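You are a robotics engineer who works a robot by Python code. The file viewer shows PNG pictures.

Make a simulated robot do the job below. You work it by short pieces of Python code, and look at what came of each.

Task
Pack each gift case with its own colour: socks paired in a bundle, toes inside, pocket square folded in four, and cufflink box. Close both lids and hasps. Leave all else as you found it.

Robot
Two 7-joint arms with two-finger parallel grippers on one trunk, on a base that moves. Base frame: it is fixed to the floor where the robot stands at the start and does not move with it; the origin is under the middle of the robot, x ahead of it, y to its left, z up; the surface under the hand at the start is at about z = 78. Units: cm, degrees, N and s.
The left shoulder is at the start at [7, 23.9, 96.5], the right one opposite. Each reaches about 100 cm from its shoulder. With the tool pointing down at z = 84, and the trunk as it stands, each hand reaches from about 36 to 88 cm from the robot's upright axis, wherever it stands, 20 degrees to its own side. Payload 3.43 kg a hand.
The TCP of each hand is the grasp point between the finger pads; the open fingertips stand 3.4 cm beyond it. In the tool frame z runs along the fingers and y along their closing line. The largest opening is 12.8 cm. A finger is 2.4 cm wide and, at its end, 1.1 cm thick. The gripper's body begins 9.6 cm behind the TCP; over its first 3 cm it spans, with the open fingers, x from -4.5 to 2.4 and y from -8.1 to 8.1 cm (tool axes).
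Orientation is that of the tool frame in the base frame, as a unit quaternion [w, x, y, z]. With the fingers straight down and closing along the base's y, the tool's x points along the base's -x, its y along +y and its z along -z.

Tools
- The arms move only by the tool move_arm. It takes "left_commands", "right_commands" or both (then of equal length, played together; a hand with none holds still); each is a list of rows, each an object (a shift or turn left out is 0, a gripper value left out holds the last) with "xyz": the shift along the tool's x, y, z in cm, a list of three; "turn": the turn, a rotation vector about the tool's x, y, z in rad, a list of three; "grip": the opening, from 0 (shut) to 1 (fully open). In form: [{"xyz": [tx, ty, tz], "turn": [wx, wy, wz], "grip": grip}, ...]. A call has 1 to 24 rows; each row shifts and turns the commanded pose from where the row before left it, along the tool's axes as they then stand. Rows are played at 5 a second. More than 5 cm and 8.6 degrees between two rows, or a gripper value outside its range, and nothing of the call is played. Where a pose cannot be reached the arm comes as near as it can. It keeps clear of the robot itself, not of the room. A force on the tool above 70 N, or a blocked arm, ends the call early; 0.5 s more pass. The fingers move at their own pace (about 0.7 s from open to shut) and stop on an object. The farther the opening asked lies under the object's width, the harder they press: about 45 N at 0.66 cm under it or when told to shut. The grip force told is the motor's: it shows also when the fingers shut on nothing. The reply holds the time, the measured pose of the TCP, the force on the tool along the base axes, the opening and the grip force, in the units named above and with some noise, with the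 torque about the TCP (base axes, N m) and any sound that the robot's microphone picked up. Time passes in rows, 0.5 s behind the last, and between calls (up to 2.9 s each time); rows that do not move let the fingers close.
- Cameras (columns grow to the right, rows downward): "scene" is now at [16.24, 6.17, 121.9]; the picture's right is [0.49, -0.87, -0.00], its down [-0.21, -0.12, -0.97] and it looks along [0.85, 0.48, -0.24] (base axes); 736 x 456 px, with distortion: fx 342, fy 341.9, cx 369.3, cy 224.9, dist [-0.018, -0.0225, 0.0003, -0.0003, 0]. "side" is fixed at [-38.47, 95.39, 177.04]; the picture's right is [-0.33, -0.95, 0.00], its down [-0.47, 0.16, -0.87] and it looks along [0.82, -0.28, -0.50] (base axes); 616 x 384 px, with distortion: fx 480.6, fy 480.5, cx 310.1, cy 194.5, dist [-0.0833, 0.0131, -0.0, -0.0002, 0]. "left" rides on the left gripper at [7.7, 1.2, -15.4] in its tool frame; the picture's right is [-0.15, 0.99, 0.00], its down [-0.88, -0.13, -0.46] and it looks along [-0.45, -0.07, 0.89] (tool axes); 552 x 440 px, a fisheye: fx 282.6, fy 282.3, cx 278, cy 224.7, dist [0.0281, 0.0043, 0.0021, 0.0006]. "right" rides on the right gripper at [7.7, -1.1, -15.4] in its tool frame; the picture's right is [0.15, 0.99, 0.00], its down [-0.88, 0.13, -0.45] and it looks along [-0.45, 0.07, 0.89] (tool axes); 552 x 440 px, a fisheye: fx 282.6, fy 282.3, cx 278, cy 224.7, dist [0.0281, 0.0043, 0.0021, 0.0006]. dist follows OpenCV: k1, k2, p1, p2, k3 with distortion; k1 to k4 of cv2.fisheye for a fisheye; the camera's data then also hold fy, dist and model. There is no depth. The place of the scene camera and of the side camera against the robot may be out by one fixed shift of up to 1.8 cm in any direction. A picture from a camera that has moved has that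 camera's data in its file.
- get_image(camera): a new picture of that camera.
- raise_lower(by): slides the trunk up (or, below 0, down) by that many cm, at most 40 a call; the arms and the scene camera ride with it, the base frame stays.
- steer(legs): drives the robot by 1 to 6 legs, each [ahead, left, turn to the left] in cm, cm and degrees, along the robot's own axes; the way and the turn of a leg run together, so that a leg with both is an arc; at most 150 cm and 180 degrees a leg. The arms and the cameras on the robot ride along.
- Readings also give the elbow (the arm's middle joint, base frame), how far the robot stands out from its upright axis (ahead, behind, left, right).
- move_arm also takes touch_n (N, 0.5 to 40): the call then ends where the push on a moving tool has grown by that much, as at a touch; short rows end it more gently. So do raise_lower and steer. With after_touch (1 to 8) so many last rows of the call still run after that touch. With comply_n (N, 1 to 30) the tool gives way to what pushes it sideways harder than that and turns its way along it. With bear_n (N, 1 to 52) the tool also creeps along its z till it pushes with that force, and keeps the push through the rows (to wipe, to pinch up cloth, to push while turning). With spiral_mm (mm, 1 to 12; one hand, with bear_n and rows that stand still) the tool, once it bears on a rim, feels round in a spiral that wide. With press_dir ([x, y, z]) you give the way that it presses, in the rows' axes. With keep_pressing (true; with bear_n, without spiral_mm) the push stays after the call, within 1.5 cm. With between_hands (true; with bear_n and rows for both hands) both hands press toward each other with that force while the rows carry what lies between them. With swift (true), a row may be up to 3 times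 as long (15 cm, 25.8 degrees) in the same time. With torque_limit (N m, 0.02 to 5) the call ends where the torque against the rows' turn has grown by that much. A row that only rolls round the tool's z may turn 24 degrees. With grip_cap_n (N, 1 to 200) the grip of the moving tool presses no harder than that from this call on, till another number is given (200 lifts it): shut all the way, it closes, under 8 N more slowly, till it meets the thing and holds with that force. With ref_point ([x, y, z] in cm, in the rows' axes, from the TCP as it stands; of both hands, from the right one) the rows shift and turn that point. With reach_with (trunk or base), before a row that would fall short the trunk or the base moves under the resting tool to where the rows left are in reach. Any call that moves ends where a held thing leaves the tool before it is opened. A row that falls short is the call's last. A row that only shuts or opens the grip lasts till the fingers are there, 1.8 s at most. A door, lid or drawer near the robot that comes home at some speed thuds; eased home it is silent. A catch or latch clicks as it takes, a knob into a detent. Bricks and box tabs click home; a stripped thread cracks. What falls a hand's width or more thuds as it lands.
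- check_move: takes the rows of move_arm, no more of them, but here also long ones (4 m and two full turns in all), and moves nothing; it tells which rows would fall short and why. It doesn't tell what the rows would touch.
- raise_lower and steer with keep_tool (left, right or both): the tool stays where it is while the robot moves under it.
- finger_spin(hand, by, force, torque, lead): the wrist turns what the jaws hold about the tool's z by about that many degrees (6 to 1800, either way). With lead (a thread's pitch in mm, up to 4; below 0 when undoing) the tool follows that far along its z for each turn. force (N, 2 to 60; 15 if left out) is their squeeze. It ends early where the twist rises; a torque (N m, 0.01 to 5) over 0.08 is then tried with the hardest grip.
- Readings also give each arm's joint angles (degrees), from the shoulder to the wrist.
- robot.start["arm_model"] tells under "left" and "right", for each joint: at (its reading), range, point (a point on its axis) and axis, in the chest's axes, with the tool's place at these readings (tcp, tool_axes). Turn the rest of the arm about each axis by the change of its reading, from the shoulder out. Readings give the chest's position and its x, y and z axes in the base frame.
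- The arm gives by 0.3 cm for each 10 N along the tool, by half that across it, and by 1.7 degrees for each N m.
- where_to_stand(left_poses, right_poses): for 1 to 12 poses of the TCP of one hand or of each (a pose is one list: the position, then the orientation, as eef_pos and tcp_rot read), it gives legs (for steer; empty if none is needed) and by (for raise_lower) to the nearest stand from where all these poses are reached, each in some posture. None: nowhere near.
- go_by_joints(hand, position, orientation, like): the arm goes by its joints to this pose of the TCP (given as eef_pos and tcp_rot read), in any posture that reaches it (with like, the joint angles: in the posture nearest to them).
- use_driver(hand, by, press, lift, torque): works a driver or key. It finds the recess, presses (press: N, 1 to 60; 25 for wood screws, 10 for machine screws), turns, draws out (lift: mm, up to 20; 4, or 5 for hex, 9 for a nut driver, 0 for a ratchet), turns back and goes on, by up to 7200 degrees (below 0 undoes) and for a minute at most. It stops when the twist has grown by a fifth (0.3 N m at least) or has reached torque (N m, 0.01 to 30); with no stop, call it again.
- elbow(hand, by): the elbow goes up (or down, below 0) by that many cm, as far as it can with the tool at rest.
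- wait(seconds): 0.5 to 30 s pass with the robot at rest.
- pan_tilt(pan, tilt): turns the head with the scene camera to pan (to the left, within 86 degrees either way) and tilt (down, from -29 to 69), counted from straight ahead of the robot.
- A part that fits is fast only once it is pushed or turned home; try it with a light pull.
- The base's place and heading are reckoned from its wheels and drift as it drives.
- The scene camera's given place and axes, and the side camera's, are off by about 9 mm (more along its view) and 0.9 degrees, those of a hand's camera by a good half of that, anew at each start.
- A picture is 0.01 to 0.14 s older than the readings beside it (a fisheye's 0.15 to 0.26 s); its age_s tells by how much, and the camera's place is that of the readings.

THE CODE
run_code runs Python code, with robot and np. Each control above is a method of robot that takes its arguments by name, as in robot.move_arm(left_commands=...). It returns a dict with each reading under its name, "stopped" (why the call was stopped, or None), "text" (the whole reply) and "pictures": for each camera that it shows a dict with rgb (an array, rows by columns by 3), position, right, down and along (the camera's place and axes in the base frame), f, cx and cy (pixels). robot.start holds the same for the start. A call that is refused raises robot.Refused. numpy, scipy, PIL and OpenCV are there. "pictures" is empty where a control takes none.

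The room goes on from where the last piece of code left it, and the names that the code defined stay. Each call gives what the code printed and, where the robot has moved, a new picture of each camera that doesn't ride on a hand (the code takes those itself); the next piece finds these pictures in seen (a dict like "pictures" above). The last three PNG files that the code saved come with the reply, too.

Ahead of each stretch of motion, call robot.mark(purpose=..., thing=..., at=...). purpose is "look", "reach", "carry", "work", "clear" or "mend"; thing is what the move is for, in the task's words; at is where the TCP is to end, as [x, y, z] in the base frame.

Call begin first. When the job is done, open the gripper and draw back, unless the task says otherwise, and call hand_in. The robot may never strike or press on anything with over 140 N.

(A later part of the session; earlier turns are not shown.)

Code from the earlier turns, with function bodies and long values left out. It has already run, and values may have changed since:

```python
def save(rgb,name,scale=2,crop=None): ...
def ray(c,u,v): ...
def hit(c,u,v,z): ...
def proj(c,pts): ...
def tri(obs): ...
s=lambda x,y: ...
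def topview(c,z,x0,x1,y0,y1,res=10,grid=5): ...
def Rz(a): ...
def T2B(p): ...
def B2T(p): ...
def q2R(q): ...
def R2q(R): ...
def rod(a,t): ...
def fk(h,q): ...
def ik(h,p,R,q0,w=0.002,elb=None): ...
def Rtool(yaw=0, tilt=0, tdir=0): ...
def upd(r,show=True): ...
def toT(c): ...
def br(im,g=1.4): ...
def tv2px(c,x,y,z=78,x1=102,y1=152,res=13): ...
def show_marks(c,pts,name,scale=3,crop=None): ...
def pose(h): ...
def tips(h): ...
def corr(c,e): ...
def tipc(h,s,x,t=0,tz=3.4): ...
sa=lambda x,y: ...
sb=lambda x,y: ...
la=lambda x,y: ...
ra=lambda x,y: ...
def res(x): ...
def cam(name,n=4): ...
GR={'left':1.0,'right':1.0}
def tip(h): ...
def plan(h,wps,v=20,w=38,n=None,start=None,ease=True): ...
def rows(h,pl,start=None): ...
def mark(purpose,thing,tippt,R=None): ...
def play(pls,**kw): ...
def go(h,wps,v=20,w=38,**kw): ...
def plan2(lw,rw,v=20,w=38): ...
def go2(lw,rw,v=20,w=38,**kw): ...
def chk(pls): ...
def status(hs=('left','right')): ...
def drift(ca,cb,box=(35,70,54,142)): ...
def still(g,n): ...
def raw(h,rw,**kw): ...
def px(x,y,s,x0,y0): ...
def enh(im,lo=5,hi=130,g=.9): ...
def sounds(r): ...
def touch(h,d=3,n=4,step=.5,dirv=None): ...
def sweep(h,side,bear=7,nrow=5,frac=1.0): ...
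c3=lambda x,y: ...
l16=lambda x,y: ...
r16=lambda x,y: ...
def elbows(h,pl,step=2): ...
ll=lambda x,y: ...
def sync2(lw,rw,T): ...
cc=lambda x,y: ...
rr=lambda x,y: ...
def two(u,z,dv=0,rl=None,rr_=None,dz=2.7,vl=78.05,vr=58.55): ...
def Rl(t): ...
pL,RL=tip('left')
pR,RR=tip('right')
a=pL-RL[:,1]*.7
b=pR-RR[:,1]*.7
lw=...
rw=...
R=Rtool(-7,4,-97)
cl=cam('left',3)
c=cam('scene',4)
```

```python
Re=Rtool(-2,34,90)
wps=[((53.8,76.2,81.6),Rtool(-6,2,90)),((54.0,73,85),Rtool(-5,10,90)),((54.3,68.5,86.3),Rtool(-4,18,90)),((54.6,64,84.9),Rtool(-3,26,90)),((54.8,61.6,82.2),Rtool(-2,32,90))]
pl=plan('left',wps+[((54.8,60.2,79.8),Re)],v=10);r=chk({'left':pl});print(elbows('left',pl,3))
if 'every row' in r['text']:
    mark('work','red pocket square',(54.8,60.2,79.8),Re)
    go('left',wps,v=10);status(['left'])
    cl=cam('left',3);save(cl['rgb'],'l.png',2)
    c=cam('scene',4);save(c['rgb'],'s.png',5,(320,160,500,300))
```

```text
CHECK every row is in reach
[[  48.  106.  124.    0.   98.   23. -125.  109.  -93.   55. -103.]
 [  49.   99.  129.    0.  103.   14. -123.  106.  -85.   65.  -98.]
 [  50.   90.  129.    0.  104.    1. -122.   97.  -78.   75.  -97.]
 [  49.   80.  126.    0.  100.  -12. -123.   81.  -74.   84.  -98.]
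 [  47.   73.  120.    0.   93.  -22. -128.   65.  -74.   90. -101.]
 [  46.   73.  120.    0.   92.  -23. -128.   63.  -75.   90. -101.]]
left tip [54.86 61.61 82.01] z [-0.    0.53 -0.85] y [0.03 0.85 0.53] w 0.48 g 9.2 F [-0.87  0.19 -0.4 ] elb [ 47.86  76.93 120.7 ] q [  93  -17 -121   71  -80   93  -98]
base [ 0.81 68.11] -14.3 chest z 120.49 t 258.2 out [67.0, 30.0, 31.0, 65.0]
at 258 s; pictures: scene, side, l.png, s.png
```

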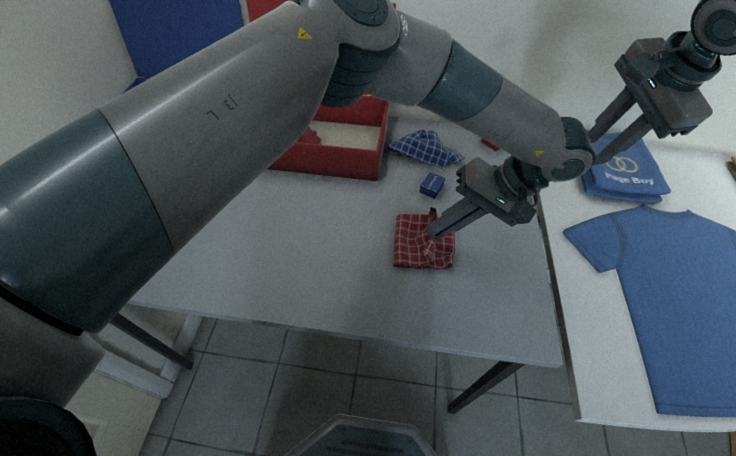

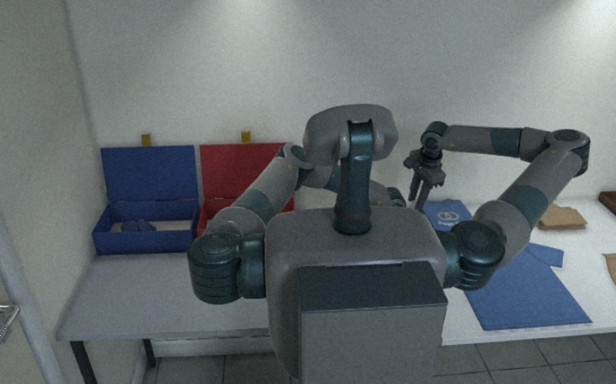

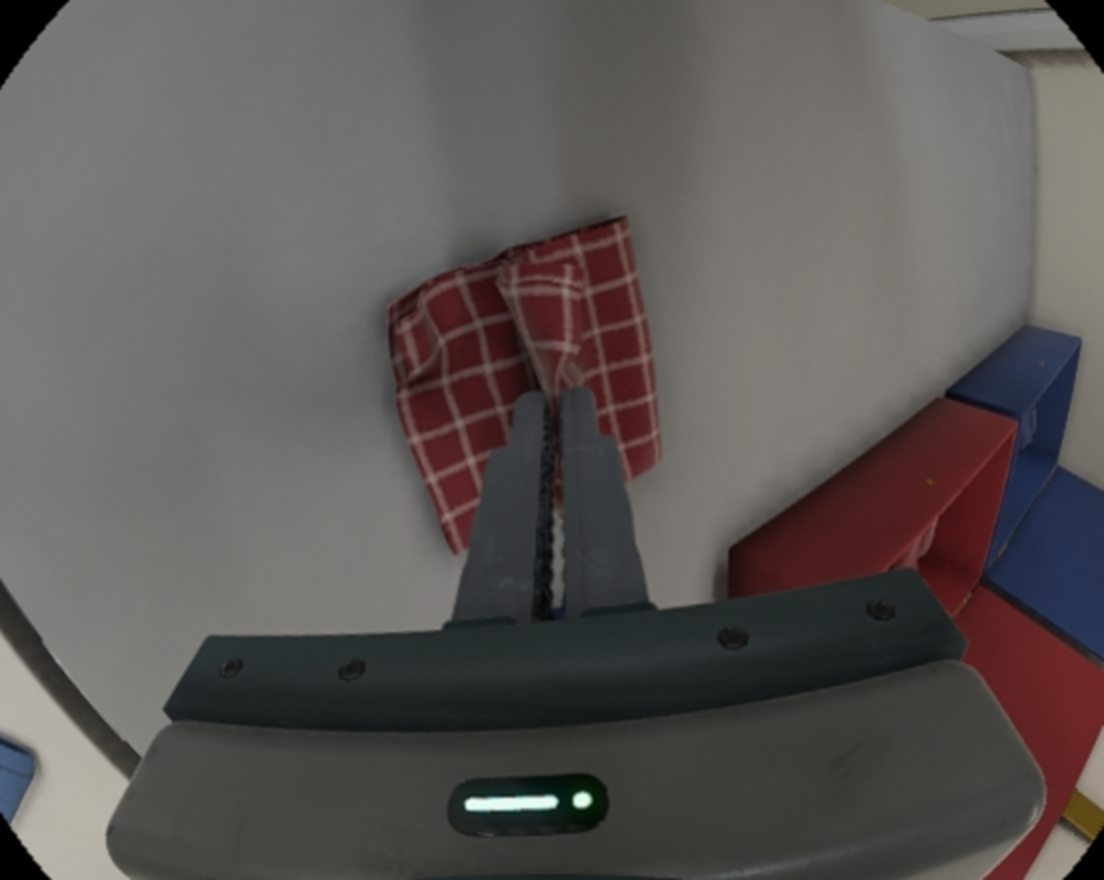

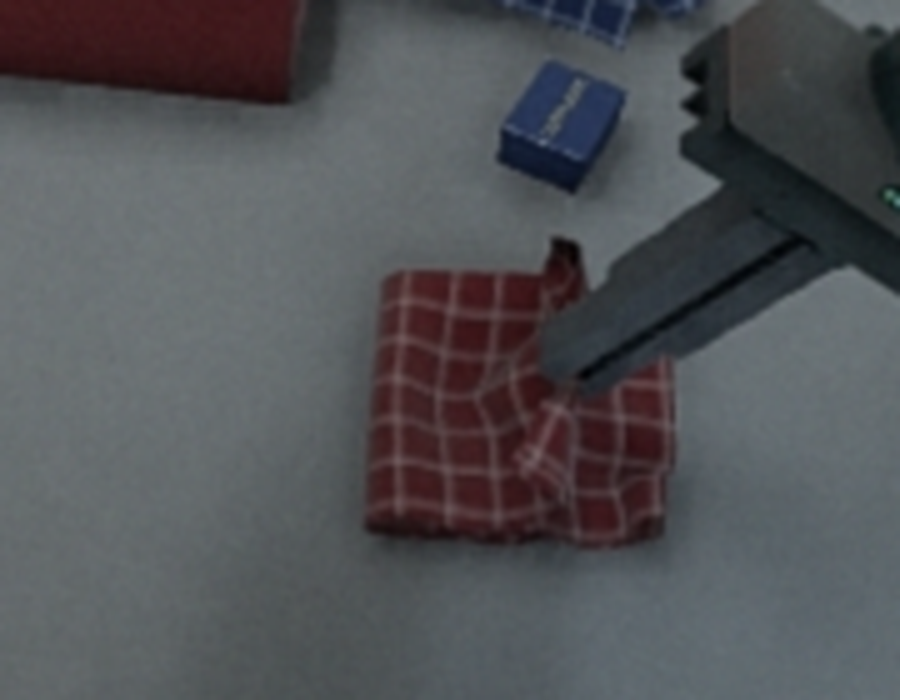

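```python
Re=Rtool(-2,38,90)
go('left',[((54.85,60.5,80.6),Rtool(-2,36,90)),((54.85,59.9,79.6),Re)],v=8)
mark('clear','red pocket square',(54.85,59.9,80.5),Re)
raw('left',[{'xyz':[0,.45,0],'grip':.1},{'xyz':[0,.45,0],'grip':.18},{'grip':.18},{'grip':.18}]);status(['left'])
cl=cam('left',3);save(cl['rgb'],'l.png',2)
c=cam('scene',4);save(c['rgb'],'s.png',5,(320,160,500,300))
```

```text
left tip [54.87 60.61 80.19] z [-0.01  0.62 -0.79] y [0.03 0.79 0.62] w 2.28 g 0.1 F [-1.14  0.02 -1.3 ] elb [ 46.19  73.4  116.6 ] q [  87  -22 -121   61  -83  100 -101]
base [ 0.81 68.11] -14.3 chest z 120.57 t 261.1 out [67.0, 30.0, 32.0, 65.0]
at 261 s; pictures: scene, side, l.png, s.png
```

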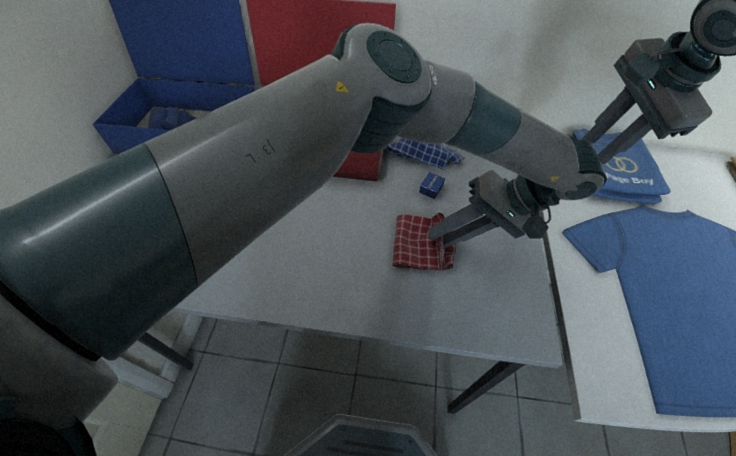

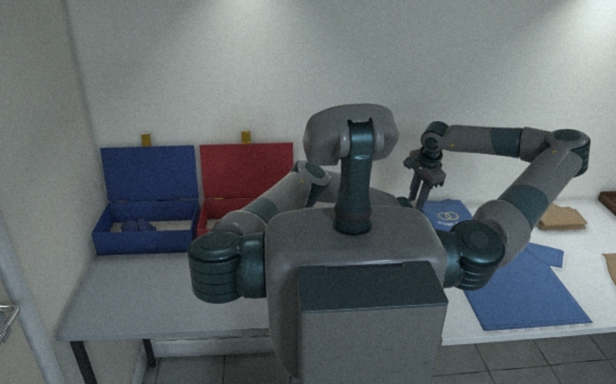

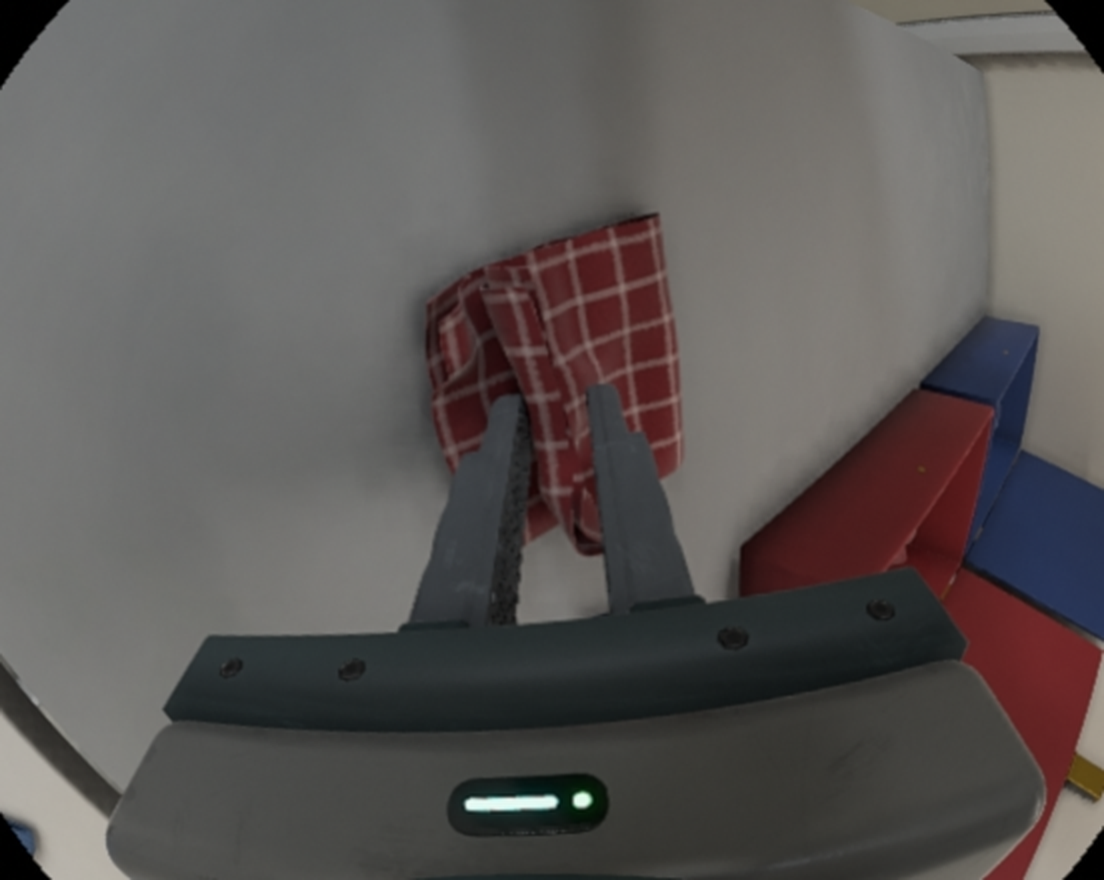

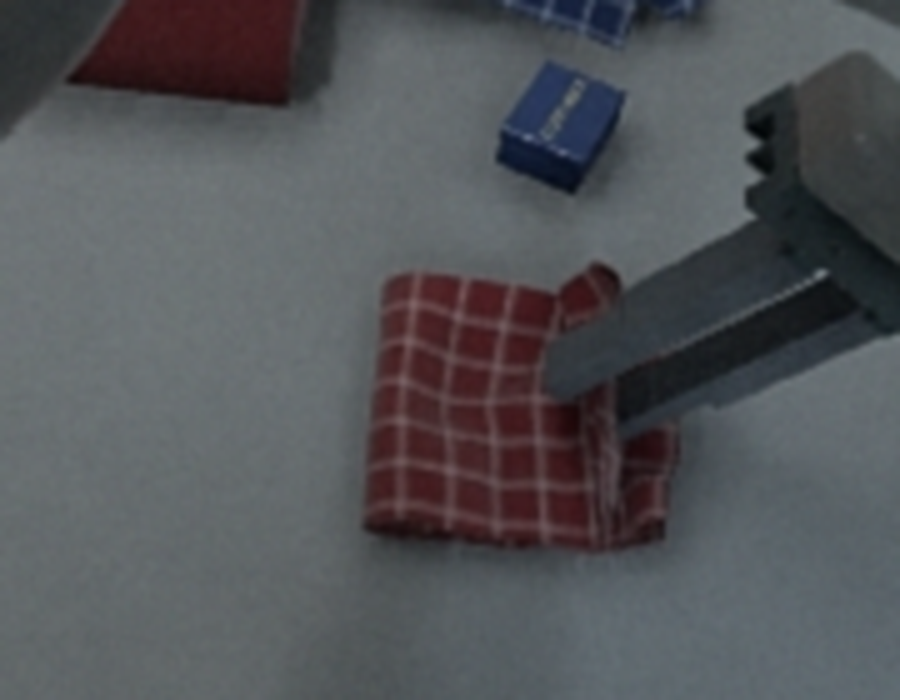

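```python
p,R=tip('left')
wps=[(p+[0,-2.5,.05],R,2.0),(p+[0,-5.2,.1],R,2.0),(p+[0,-6,3.5],Rtool(-2,30,90),2.4),((54.4,63,86),Rtool(-2,12,90),3.4),((54.2,69,85),Rtool(-2,4,-90),4.0)]
pl=plan('left',wps,v=9);r=chk({'left':pl})
if 'every row' in r['text']:
    mark('clear','red pocket square',(54.2,69,85))
    play({'left':pl});status(['left'])
    cl=cam('left',3);save(cl['rgb'],'l.png',2)
    c=cam('scene',4);save(c['rgb'],'s.png',5,(320,160,500,300));save(enh(topview(cl,78.8,42,66,50,76,30,5),0,170),'top2.png',1)
```

```text
CHECK left hand would fall short: row 3 (row 3: joint 2, 6 at its end (1 is at the shoulder); short by 1.3 cm and 0.0 degrees; another posture of the arm reaches the last pose; with reach_with the robot looks for a place from which the rows are in reach)
at 261 s; pictures: scene, side
```

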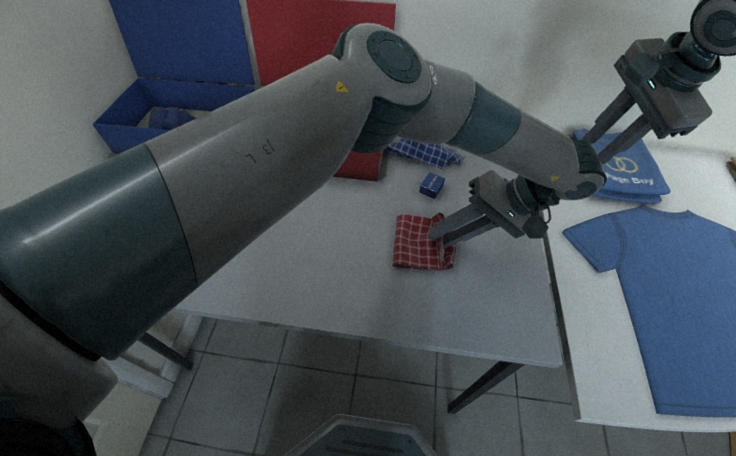

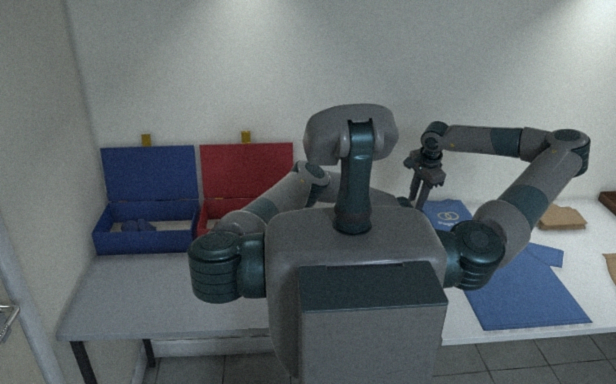

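```python
wps=[(p+[0,-2.5,-.1],Rtool(-2,31,90),2.0),(p+[0,-5.0,-.25],Rtool(-2,23,90),2.0),(p+[0,-5.6,3.2],Rtool(-2,18,90),2.4),((54.4,63,86),Rtool(-2,8,90),3.4),((54.2,69,85),Rtool(-2,4,-90),4.0)]
pl=plan('left',wps,v=9);r=chk({'left':pl})
if 'every row' in r['text']:
    mark('clear','red pocket square',(54.2,69,85))
    play({'left':pl});status(['left'])
    cl=cam('left',3);save(cl['rgb'],'l.png',2)
    c=cam('scene',4);save(c['rgb'],'s.png',5,(320,160,500,300));save(enh(topview(cl,78.8,42,66,50,76,30,5),0,170),'top2.png',1)
```

```text
CHECK every row is in reach
left tip [54.19 69.11 84.99] z [ 0.   -0.07 -1.  ] y [ 0.04  1.   -0.07] w 4.08 g 0.1 F [ 0.63  0.37 -0.5 ] elb [ 49.03 103.16 121.7 ] q [  93   19 -107  107  -92   70  -95]
base [ 0.81 68.11] -14.3 chest z 120.49 t 264.6 out [67.0, 30.0, 42.0, 65.0]
at 265 s; pictures: scene, side, l.png, s.png, top2.png
```

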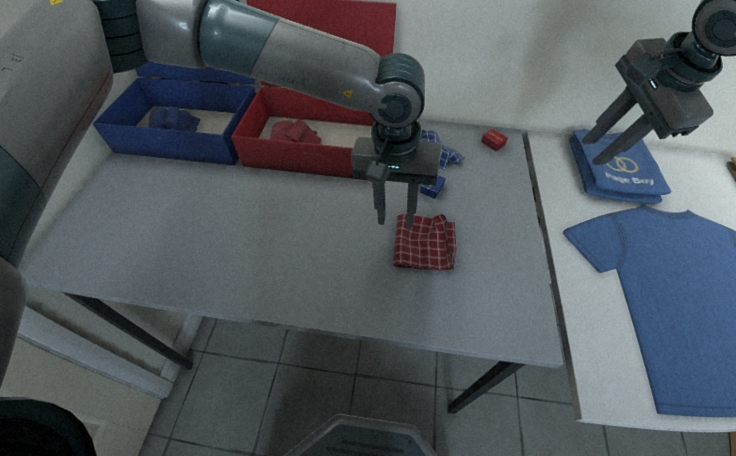

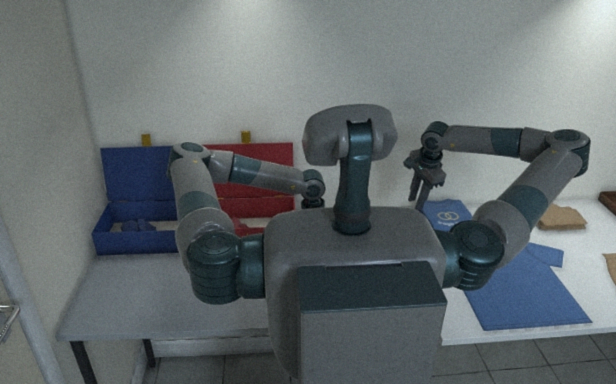

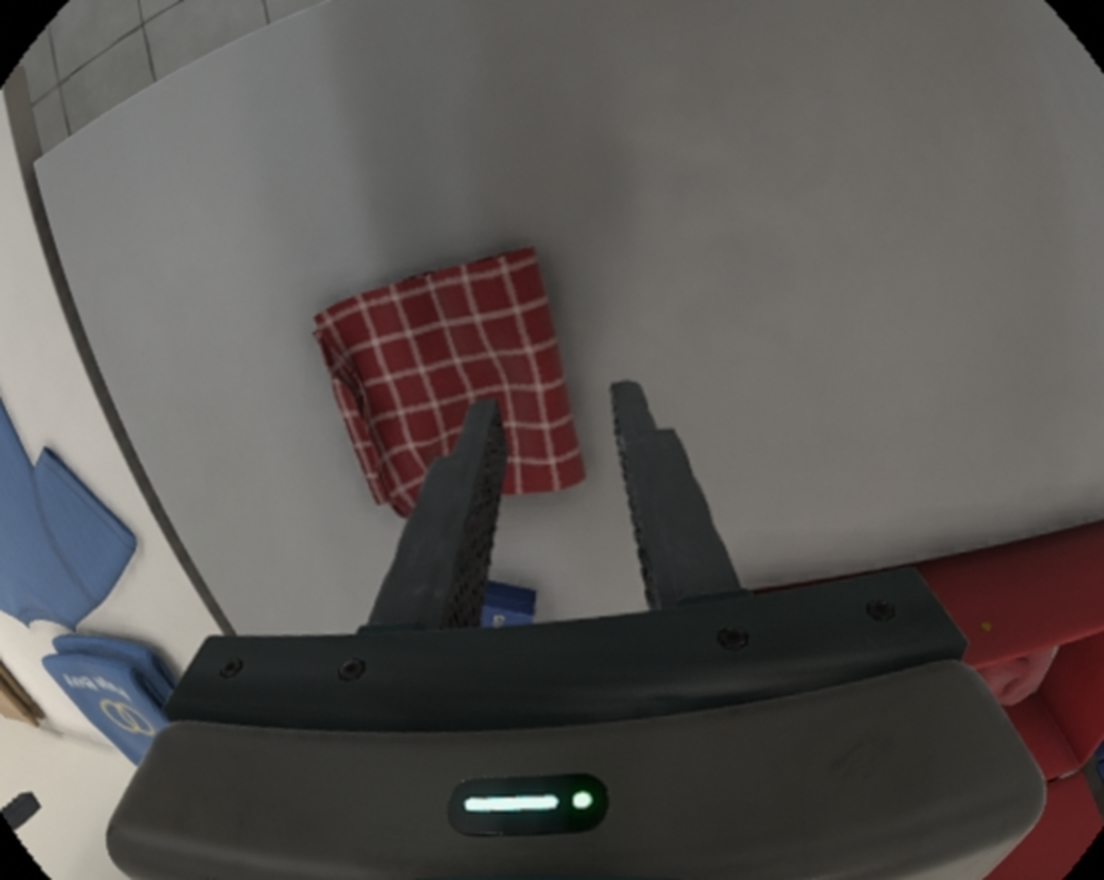

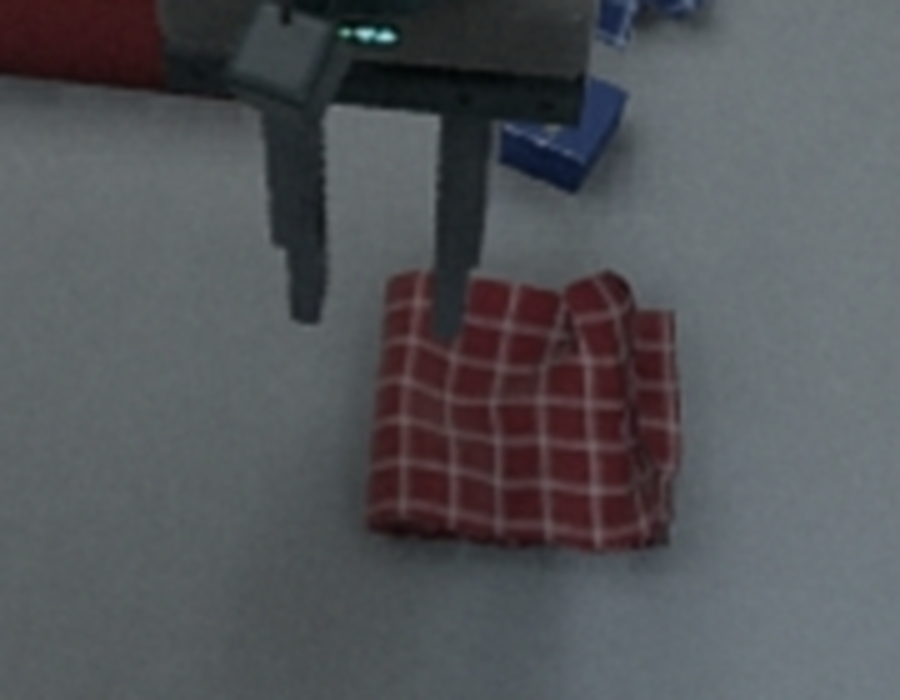

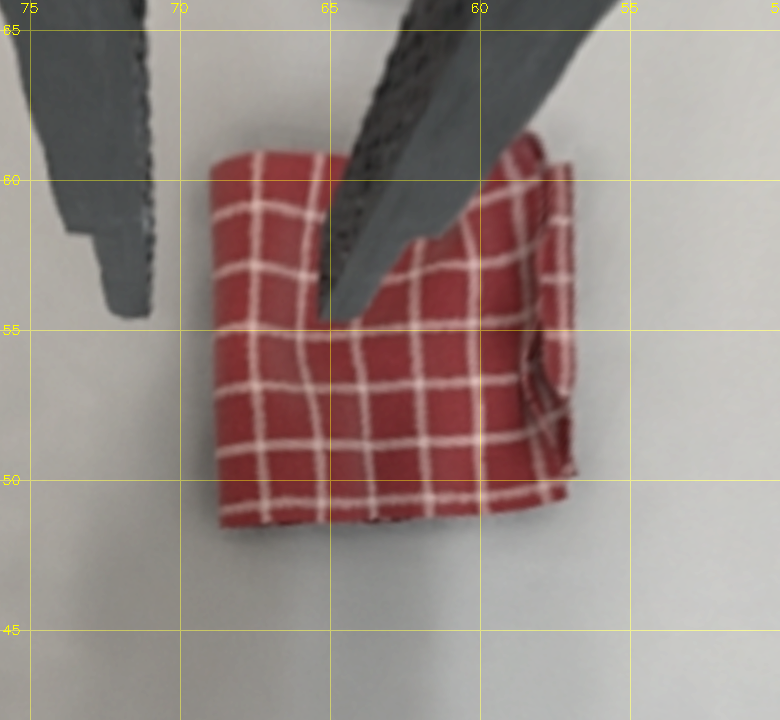

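```python
R=Rtool(1,6,-89)
mark('reach','red pocket square',(54.7,67.7,78.4),R)
go('left',[((54.7,67.9,81.8),R,3.5),((54.7,67.7,79.6),R,3.5)],v=12)
touch('left',2.0,3,.4);status(['left'])
cl=cam('left',3);save(cl['rgb'],'l0.png',3,(150,90,400,300))
mark('work','red pocket square',(54.7,66.7,78.4),R)
sweep('left',-1,bear=6,frac=.7);status(['left'])
cl=cam('left',3);save(cl['rgb'],'l1.png',3,(150,90,400,300))
c=cam('scene',4);save(c['rgb'],'s.png',5,(320,160,500,300))
```

```text
STOPPED stopped in row 5 (left hand): the force on the tool changed by as much as was asked; the commanded pose now lies on the row's line, as far along as the tool got
left tip [54.68 67.67 78.29] z [-0.   -0.1  -0.99] y [-0.02  0.99 -0.1 ] w 3.47 g 0.0 F [-0.12 -0.34  0.  ] elb [ 49.15 101.95 116.7 ] q [  86   18 -109  102  -98   65  -92]
base [ 0.81 68.11] -14.3 chest z 120.48 t 267.7 out [67.0, 30.0, 41.0, 65.0]
left tip [54.82 66.6  78.3 ] z [ 0.   -0.11 -0.99] y [-0.02  0.99 -0.11] w 0.71 g 39.4 F [0.03 1.87 6.7 ] elb [ 49.34 101.18 116.5 ] q [  86   16 -109  102  -98   65  -92]
base [ 0.81 68.11] -14.3 chest z 120.5 t 269.4 out [67.0, 30.0, 40.0, 65.0]
at 269 s; pictures: scene, side, l0.png, l1.png, s.png
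```

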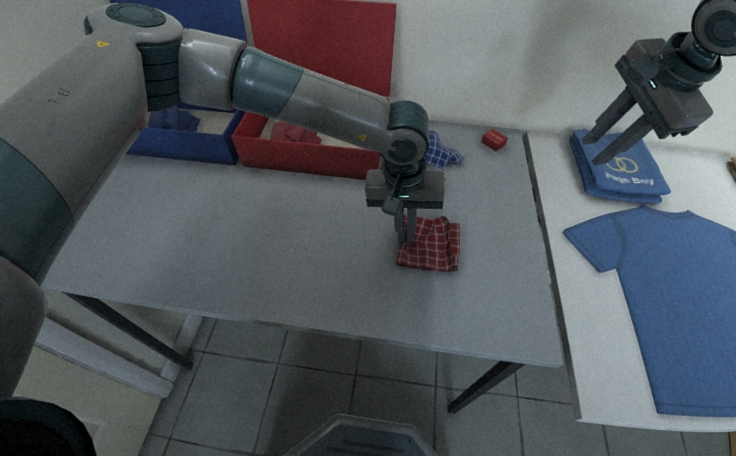

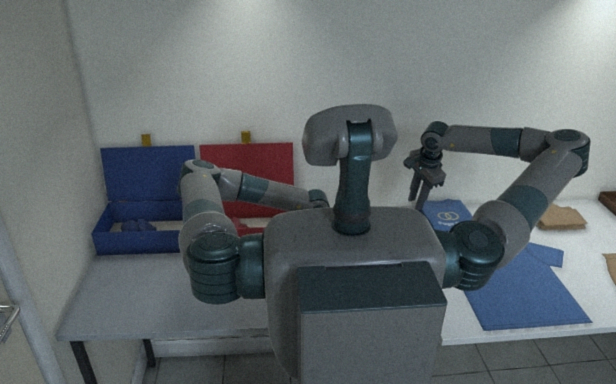

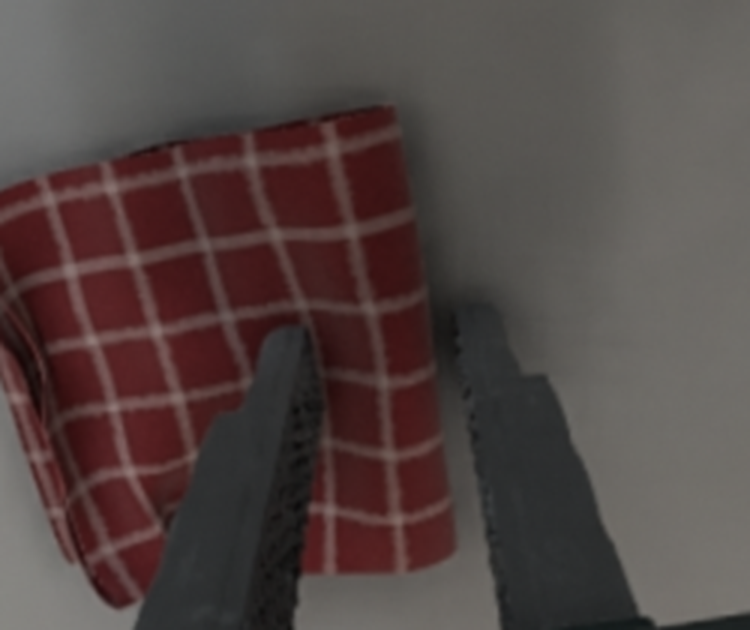

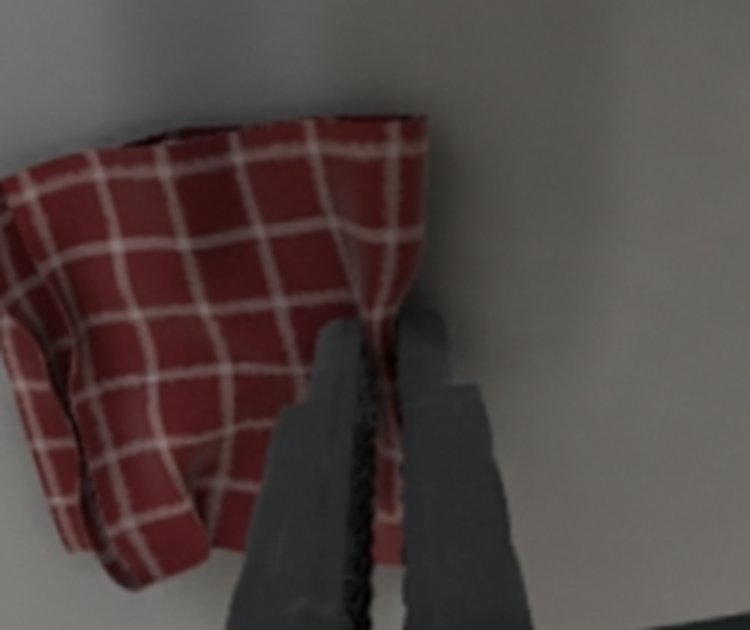

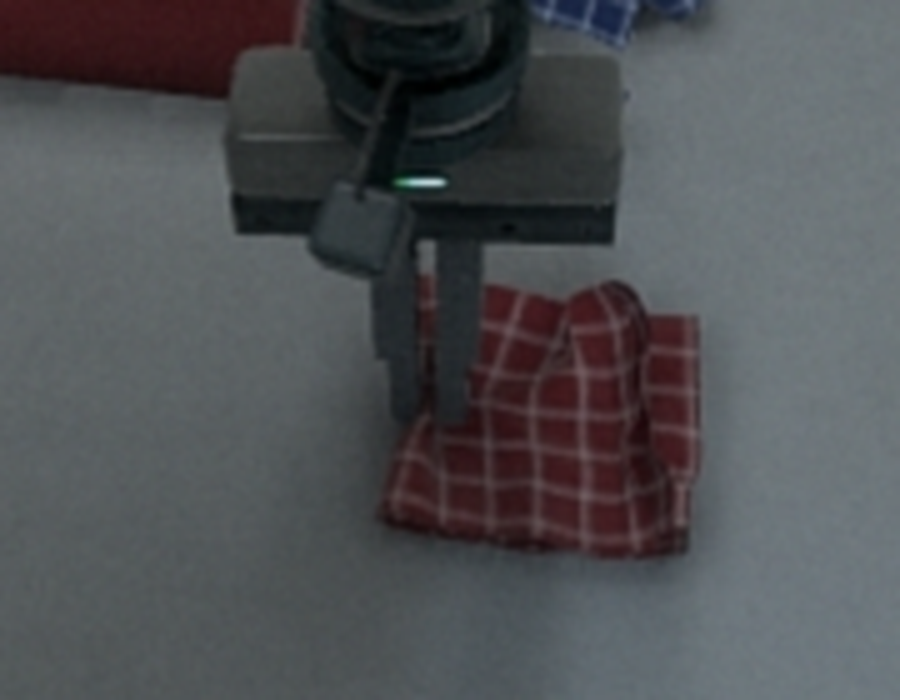

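```python
R1=Rtool(0,15,-90)
mark('carry','red pocket square',(78.4,85,80),Rtool(0,25,-90))
pl=plan('left',[((54.9,66.2,82),Rtool(1,10,-90)),((56,66.5,90),R1),((63,72,97),R1)],v=14)
play({'left':pl});status(['left'])
cl=cam('left',3);save(cl['rgb'],'l.png',2)
c=cam('scene',4);save(c['rgb'],'s.png',4,(300,30,520,220))
```

```text
left tip [63.03 71.96 96.78] z [-0.   -0.26 -0.97] y [ 0.    0.97 -0.26] w 0.27 g 18.2 F [ 0.08 -0.7  -0.5 ] elb [ 46.71 108.96 125.1 ] q [  97   28  -97   96  -78   72 -114]
base [ 0.81 68.11] -14.3 chest z 120.53 t 272.0 out [68.0, 30.0, 48.0, 65.0]
at 273 s; pictures: scene, side, l.png, s.png
```

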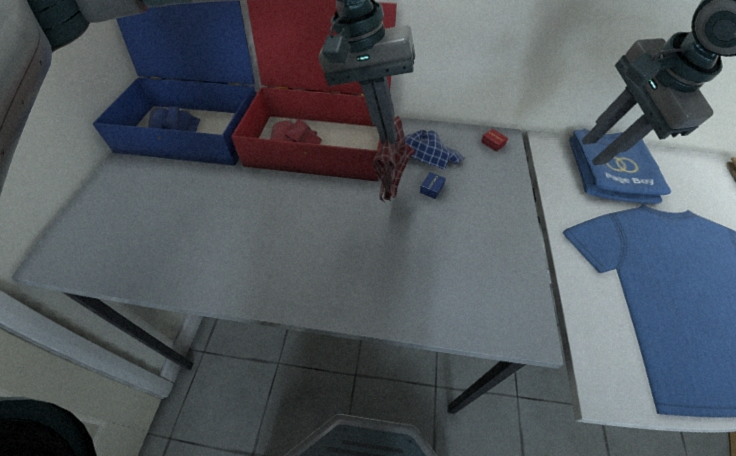

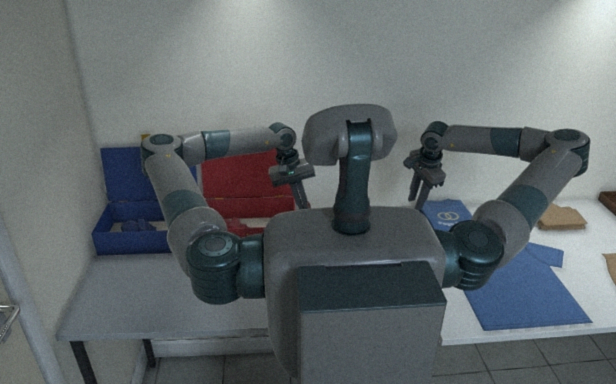

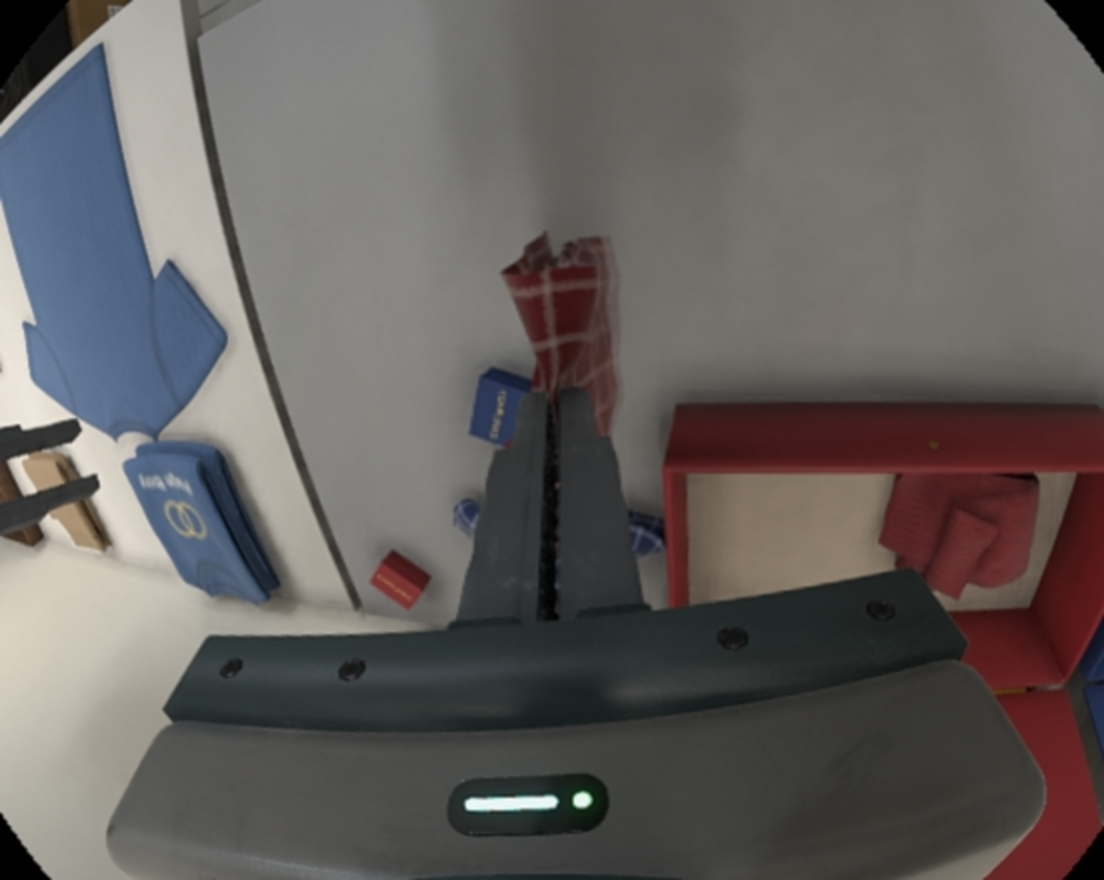

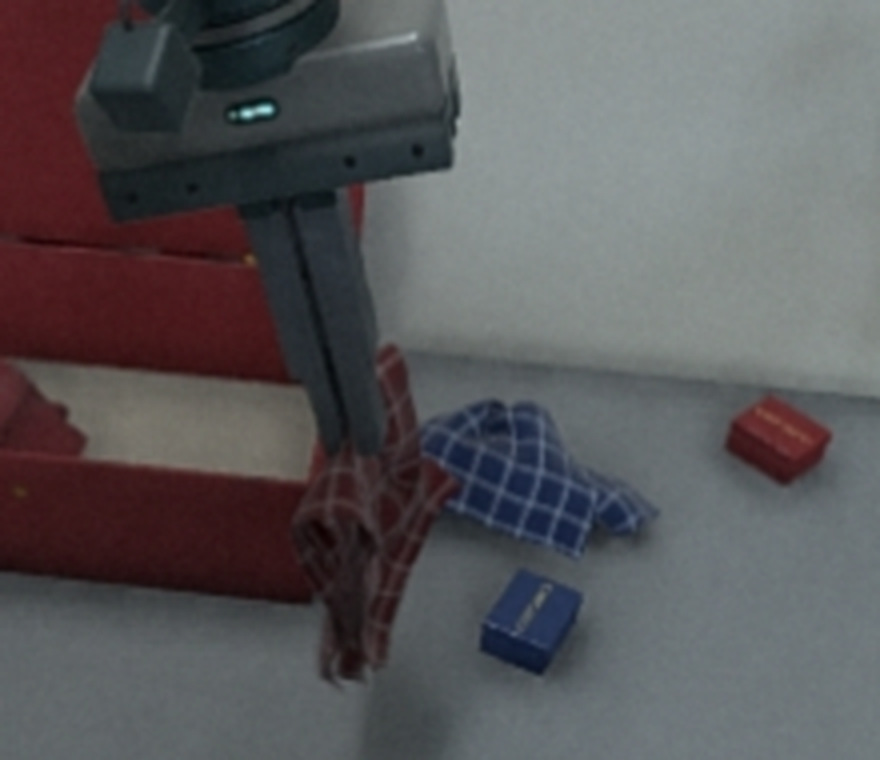

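```python
cr=cam('right',6);save(cr['rgb'],'r.png',2)
c=cam('scene',10);save(enh(c['rgb'],0,110),'s.png',10,(360,105,430,210))
cl=cam('left',6);save(enh(cl['rgb'],0,170),'l.png',6,(220,90,340,240))
print(proj(cr,np.array([[63,72,92.]])));status(['left'])
```

```text
[[ 425.39 -121.44]]
left tip [63.03 71.96 96.78] z [-0.   -0.26 -0.97] y [ 0.    0.97 -0.26] w 0.27 g 18.2 F [ 0.08 -0.7  -0.5 ] elb [ 46.71 108.96 125.1 ] q [  97   28  -97   96  -78   72 -114]
base [ 0.81 68.11] -14.3 chest z 120.53 t 272.0 out [68.0, 30.0, 48.0, 65.0]
at 274 s; pictures: r.png, s.png, l.png
```

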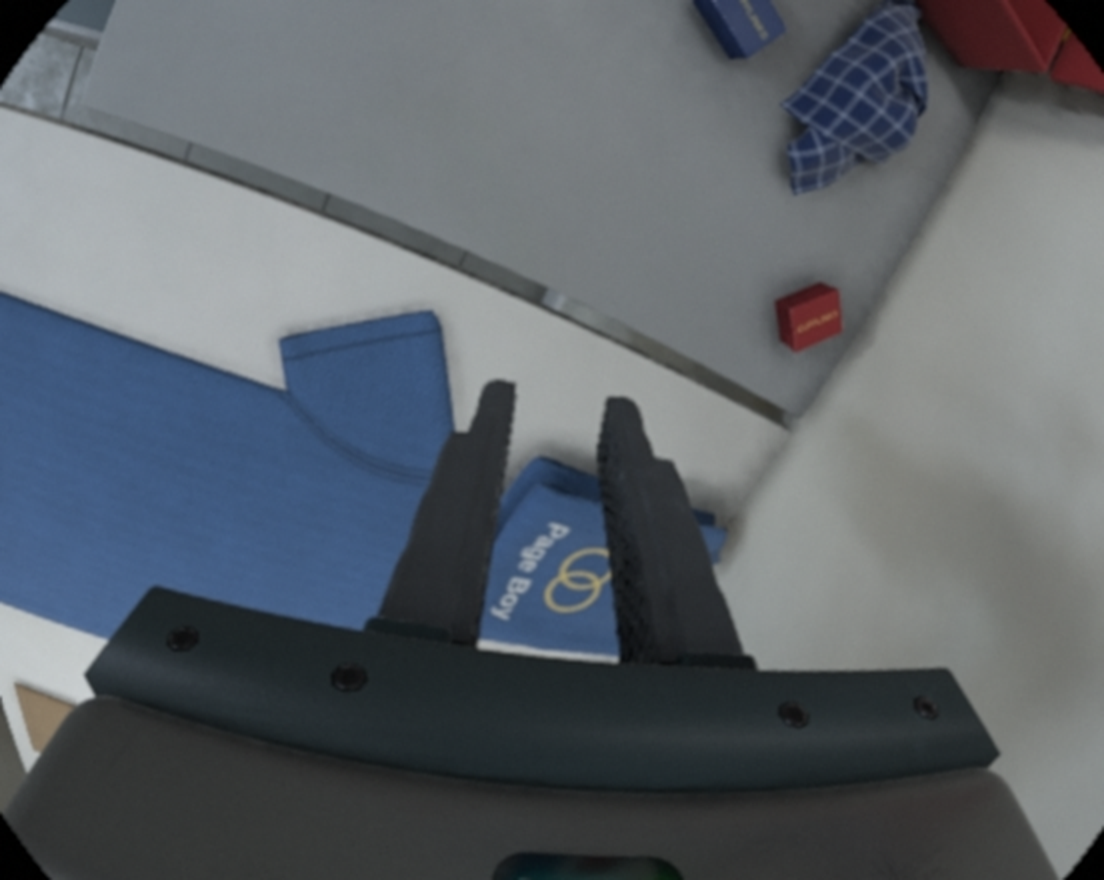

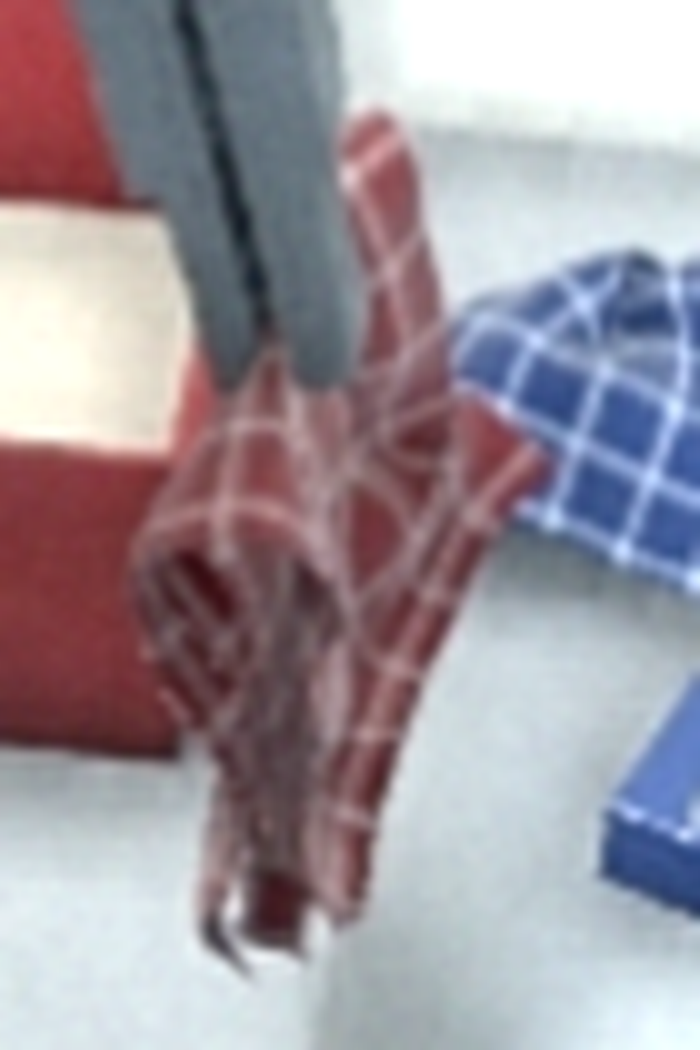

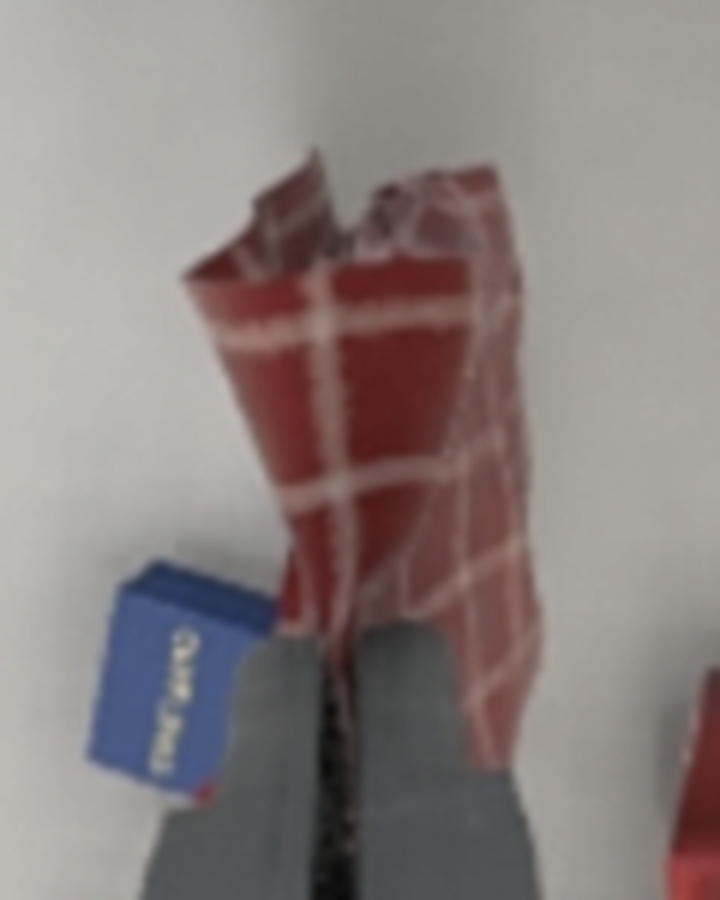

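```python
cl=cam('left',6)
for nm,(x,y),z in [('rim front right outer',(665,470),86.9),('rim right inner',(688,560),86.9),('rim front inner',(800,474),86.9),('sock right',(880,540),79.2),('sock right near',(897,478),79.2),('sock back',(960,597),80)]:
    print(nm,hit(cl,*px(x,y,2,0,0),z))
c=cam('scene',6)
save(topview(c,86.9,66,95,70,110,22,5),'top.png',1);save(topview(cl,86.9,66,95,70,110,22,5),'top2.png',1)
print(tri([(cl,*px(490,170,6,220,90)),(c,*px(240,965,10,360,105))]))
```

```text
rim front right outer [70.92 74.54 86.9 ]
rim right inner [77.5  75.71 86.9 ]
rim front inner [71.17 82.29 86.9 ]
sock right [81.6  90.27 79.2 ]
sock right near [76.05 90.73 79.2 ]
sock back [87.01 98.28 80.  ]
(array([57.74, 72.03, 86.05]), [0.2452528569955349, 0.2452528569955582])
at 274 s; pictures: top.png, top2.png
```

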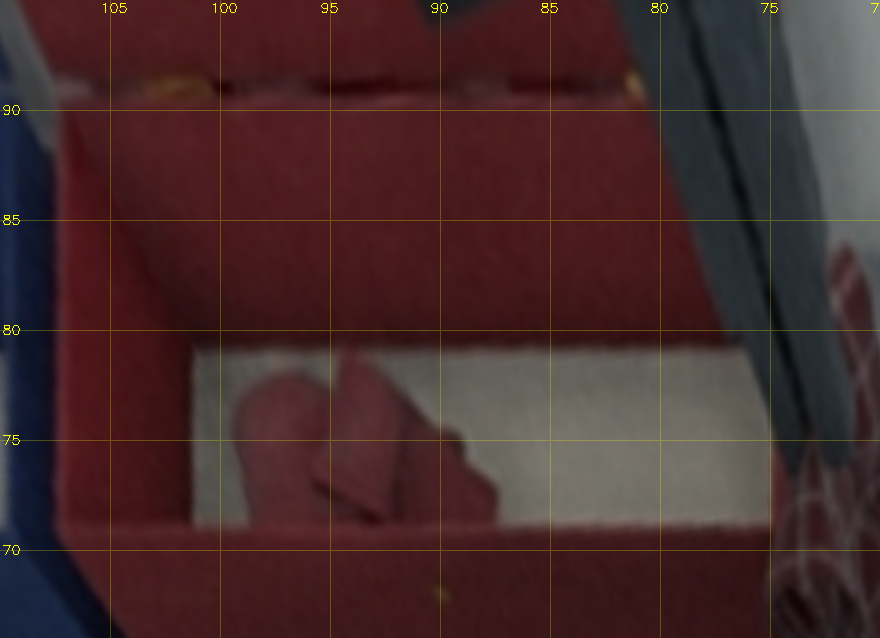

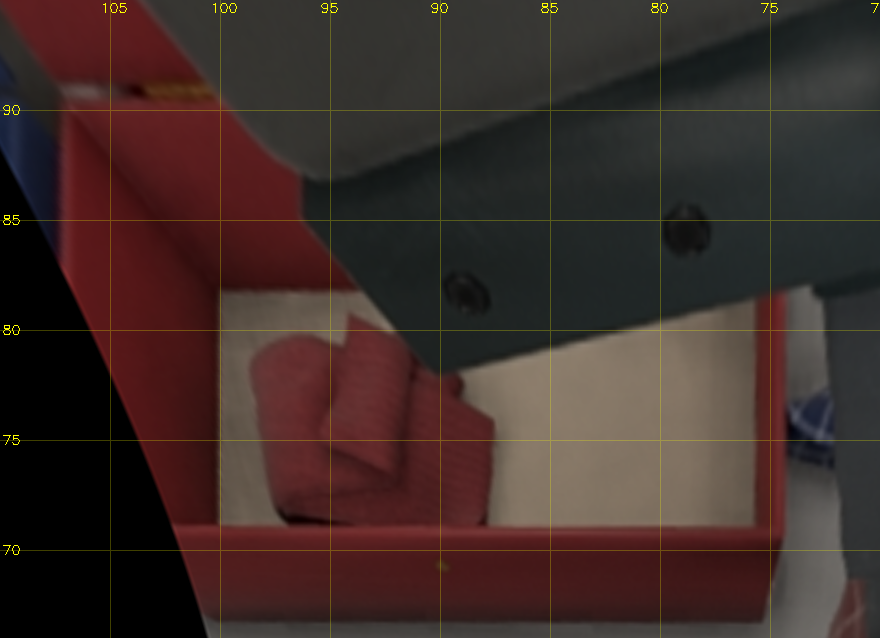

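```python
R2=Rtool(0,20,-90)
wps=[((70,75.5,100),R1),((77.4,77.6,99.5),R1),((78.4,77.6,95),R1),((78.4,77.3,90.6),R1),((78.4,79.5,88.1),R1),((78.4,82.5,85.6),Rtool(0,17,-90)),((78.4,85.3,82.8),R2),((78.4,86.9,80.3),R2)]
pl=plan('left',wps,v=11);r=chk({'left':pl});print(len(pl));print(elbows('left',pl,4))
if 'every row' in r['text']:
    play({'left':pl});status(['left'])
    cl=cam('left',3);save(cl['rgb'],'l.png',2)
    c=cam('scene',4);save(c['rgb'],'s.png',4,(220,40,440,220))
```

```text
CHECK every row is in reach
19
[[  47.  109.  125.    0.   97.   28.  -96.   93.  -77.   73. -116.]
 [  48.  107.  126.    0.   97.   25.  -95.   75.  -73.   79. -131.]
 [  49.  102.  123.    0.   94.   18.  -94.   56.  -73.   81. -144.]
 [  49.  103.  119.    0.   87.   19.  -96.   54.  -75.   75. -147.]
 [  47.  107.  114.    0.   81.   25.  -93.   51.  -73.   71. -158.]
 [  47.  107.  113.    0.   79.   25.  -93.   49.  -73.   70. -161.]]
left tip [78.35 86.95 80.29] z [-0.   -0.34 -0.94] y [ 0.    0.94 -0.34] w 0.27 g 18.8 F [-0.19 -0.46  0.1 ] elb [ 46.84 107.66 113.1 ] q [  79   26  -93   51  -74   70 -159]
base [ 0.81 68.11] -14.3 chest z 120.57 t 278.6 out [83.0, 30.0, 47.0, 65.0]
at 279 s; pictures: scene, side, l.png, s.png
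```

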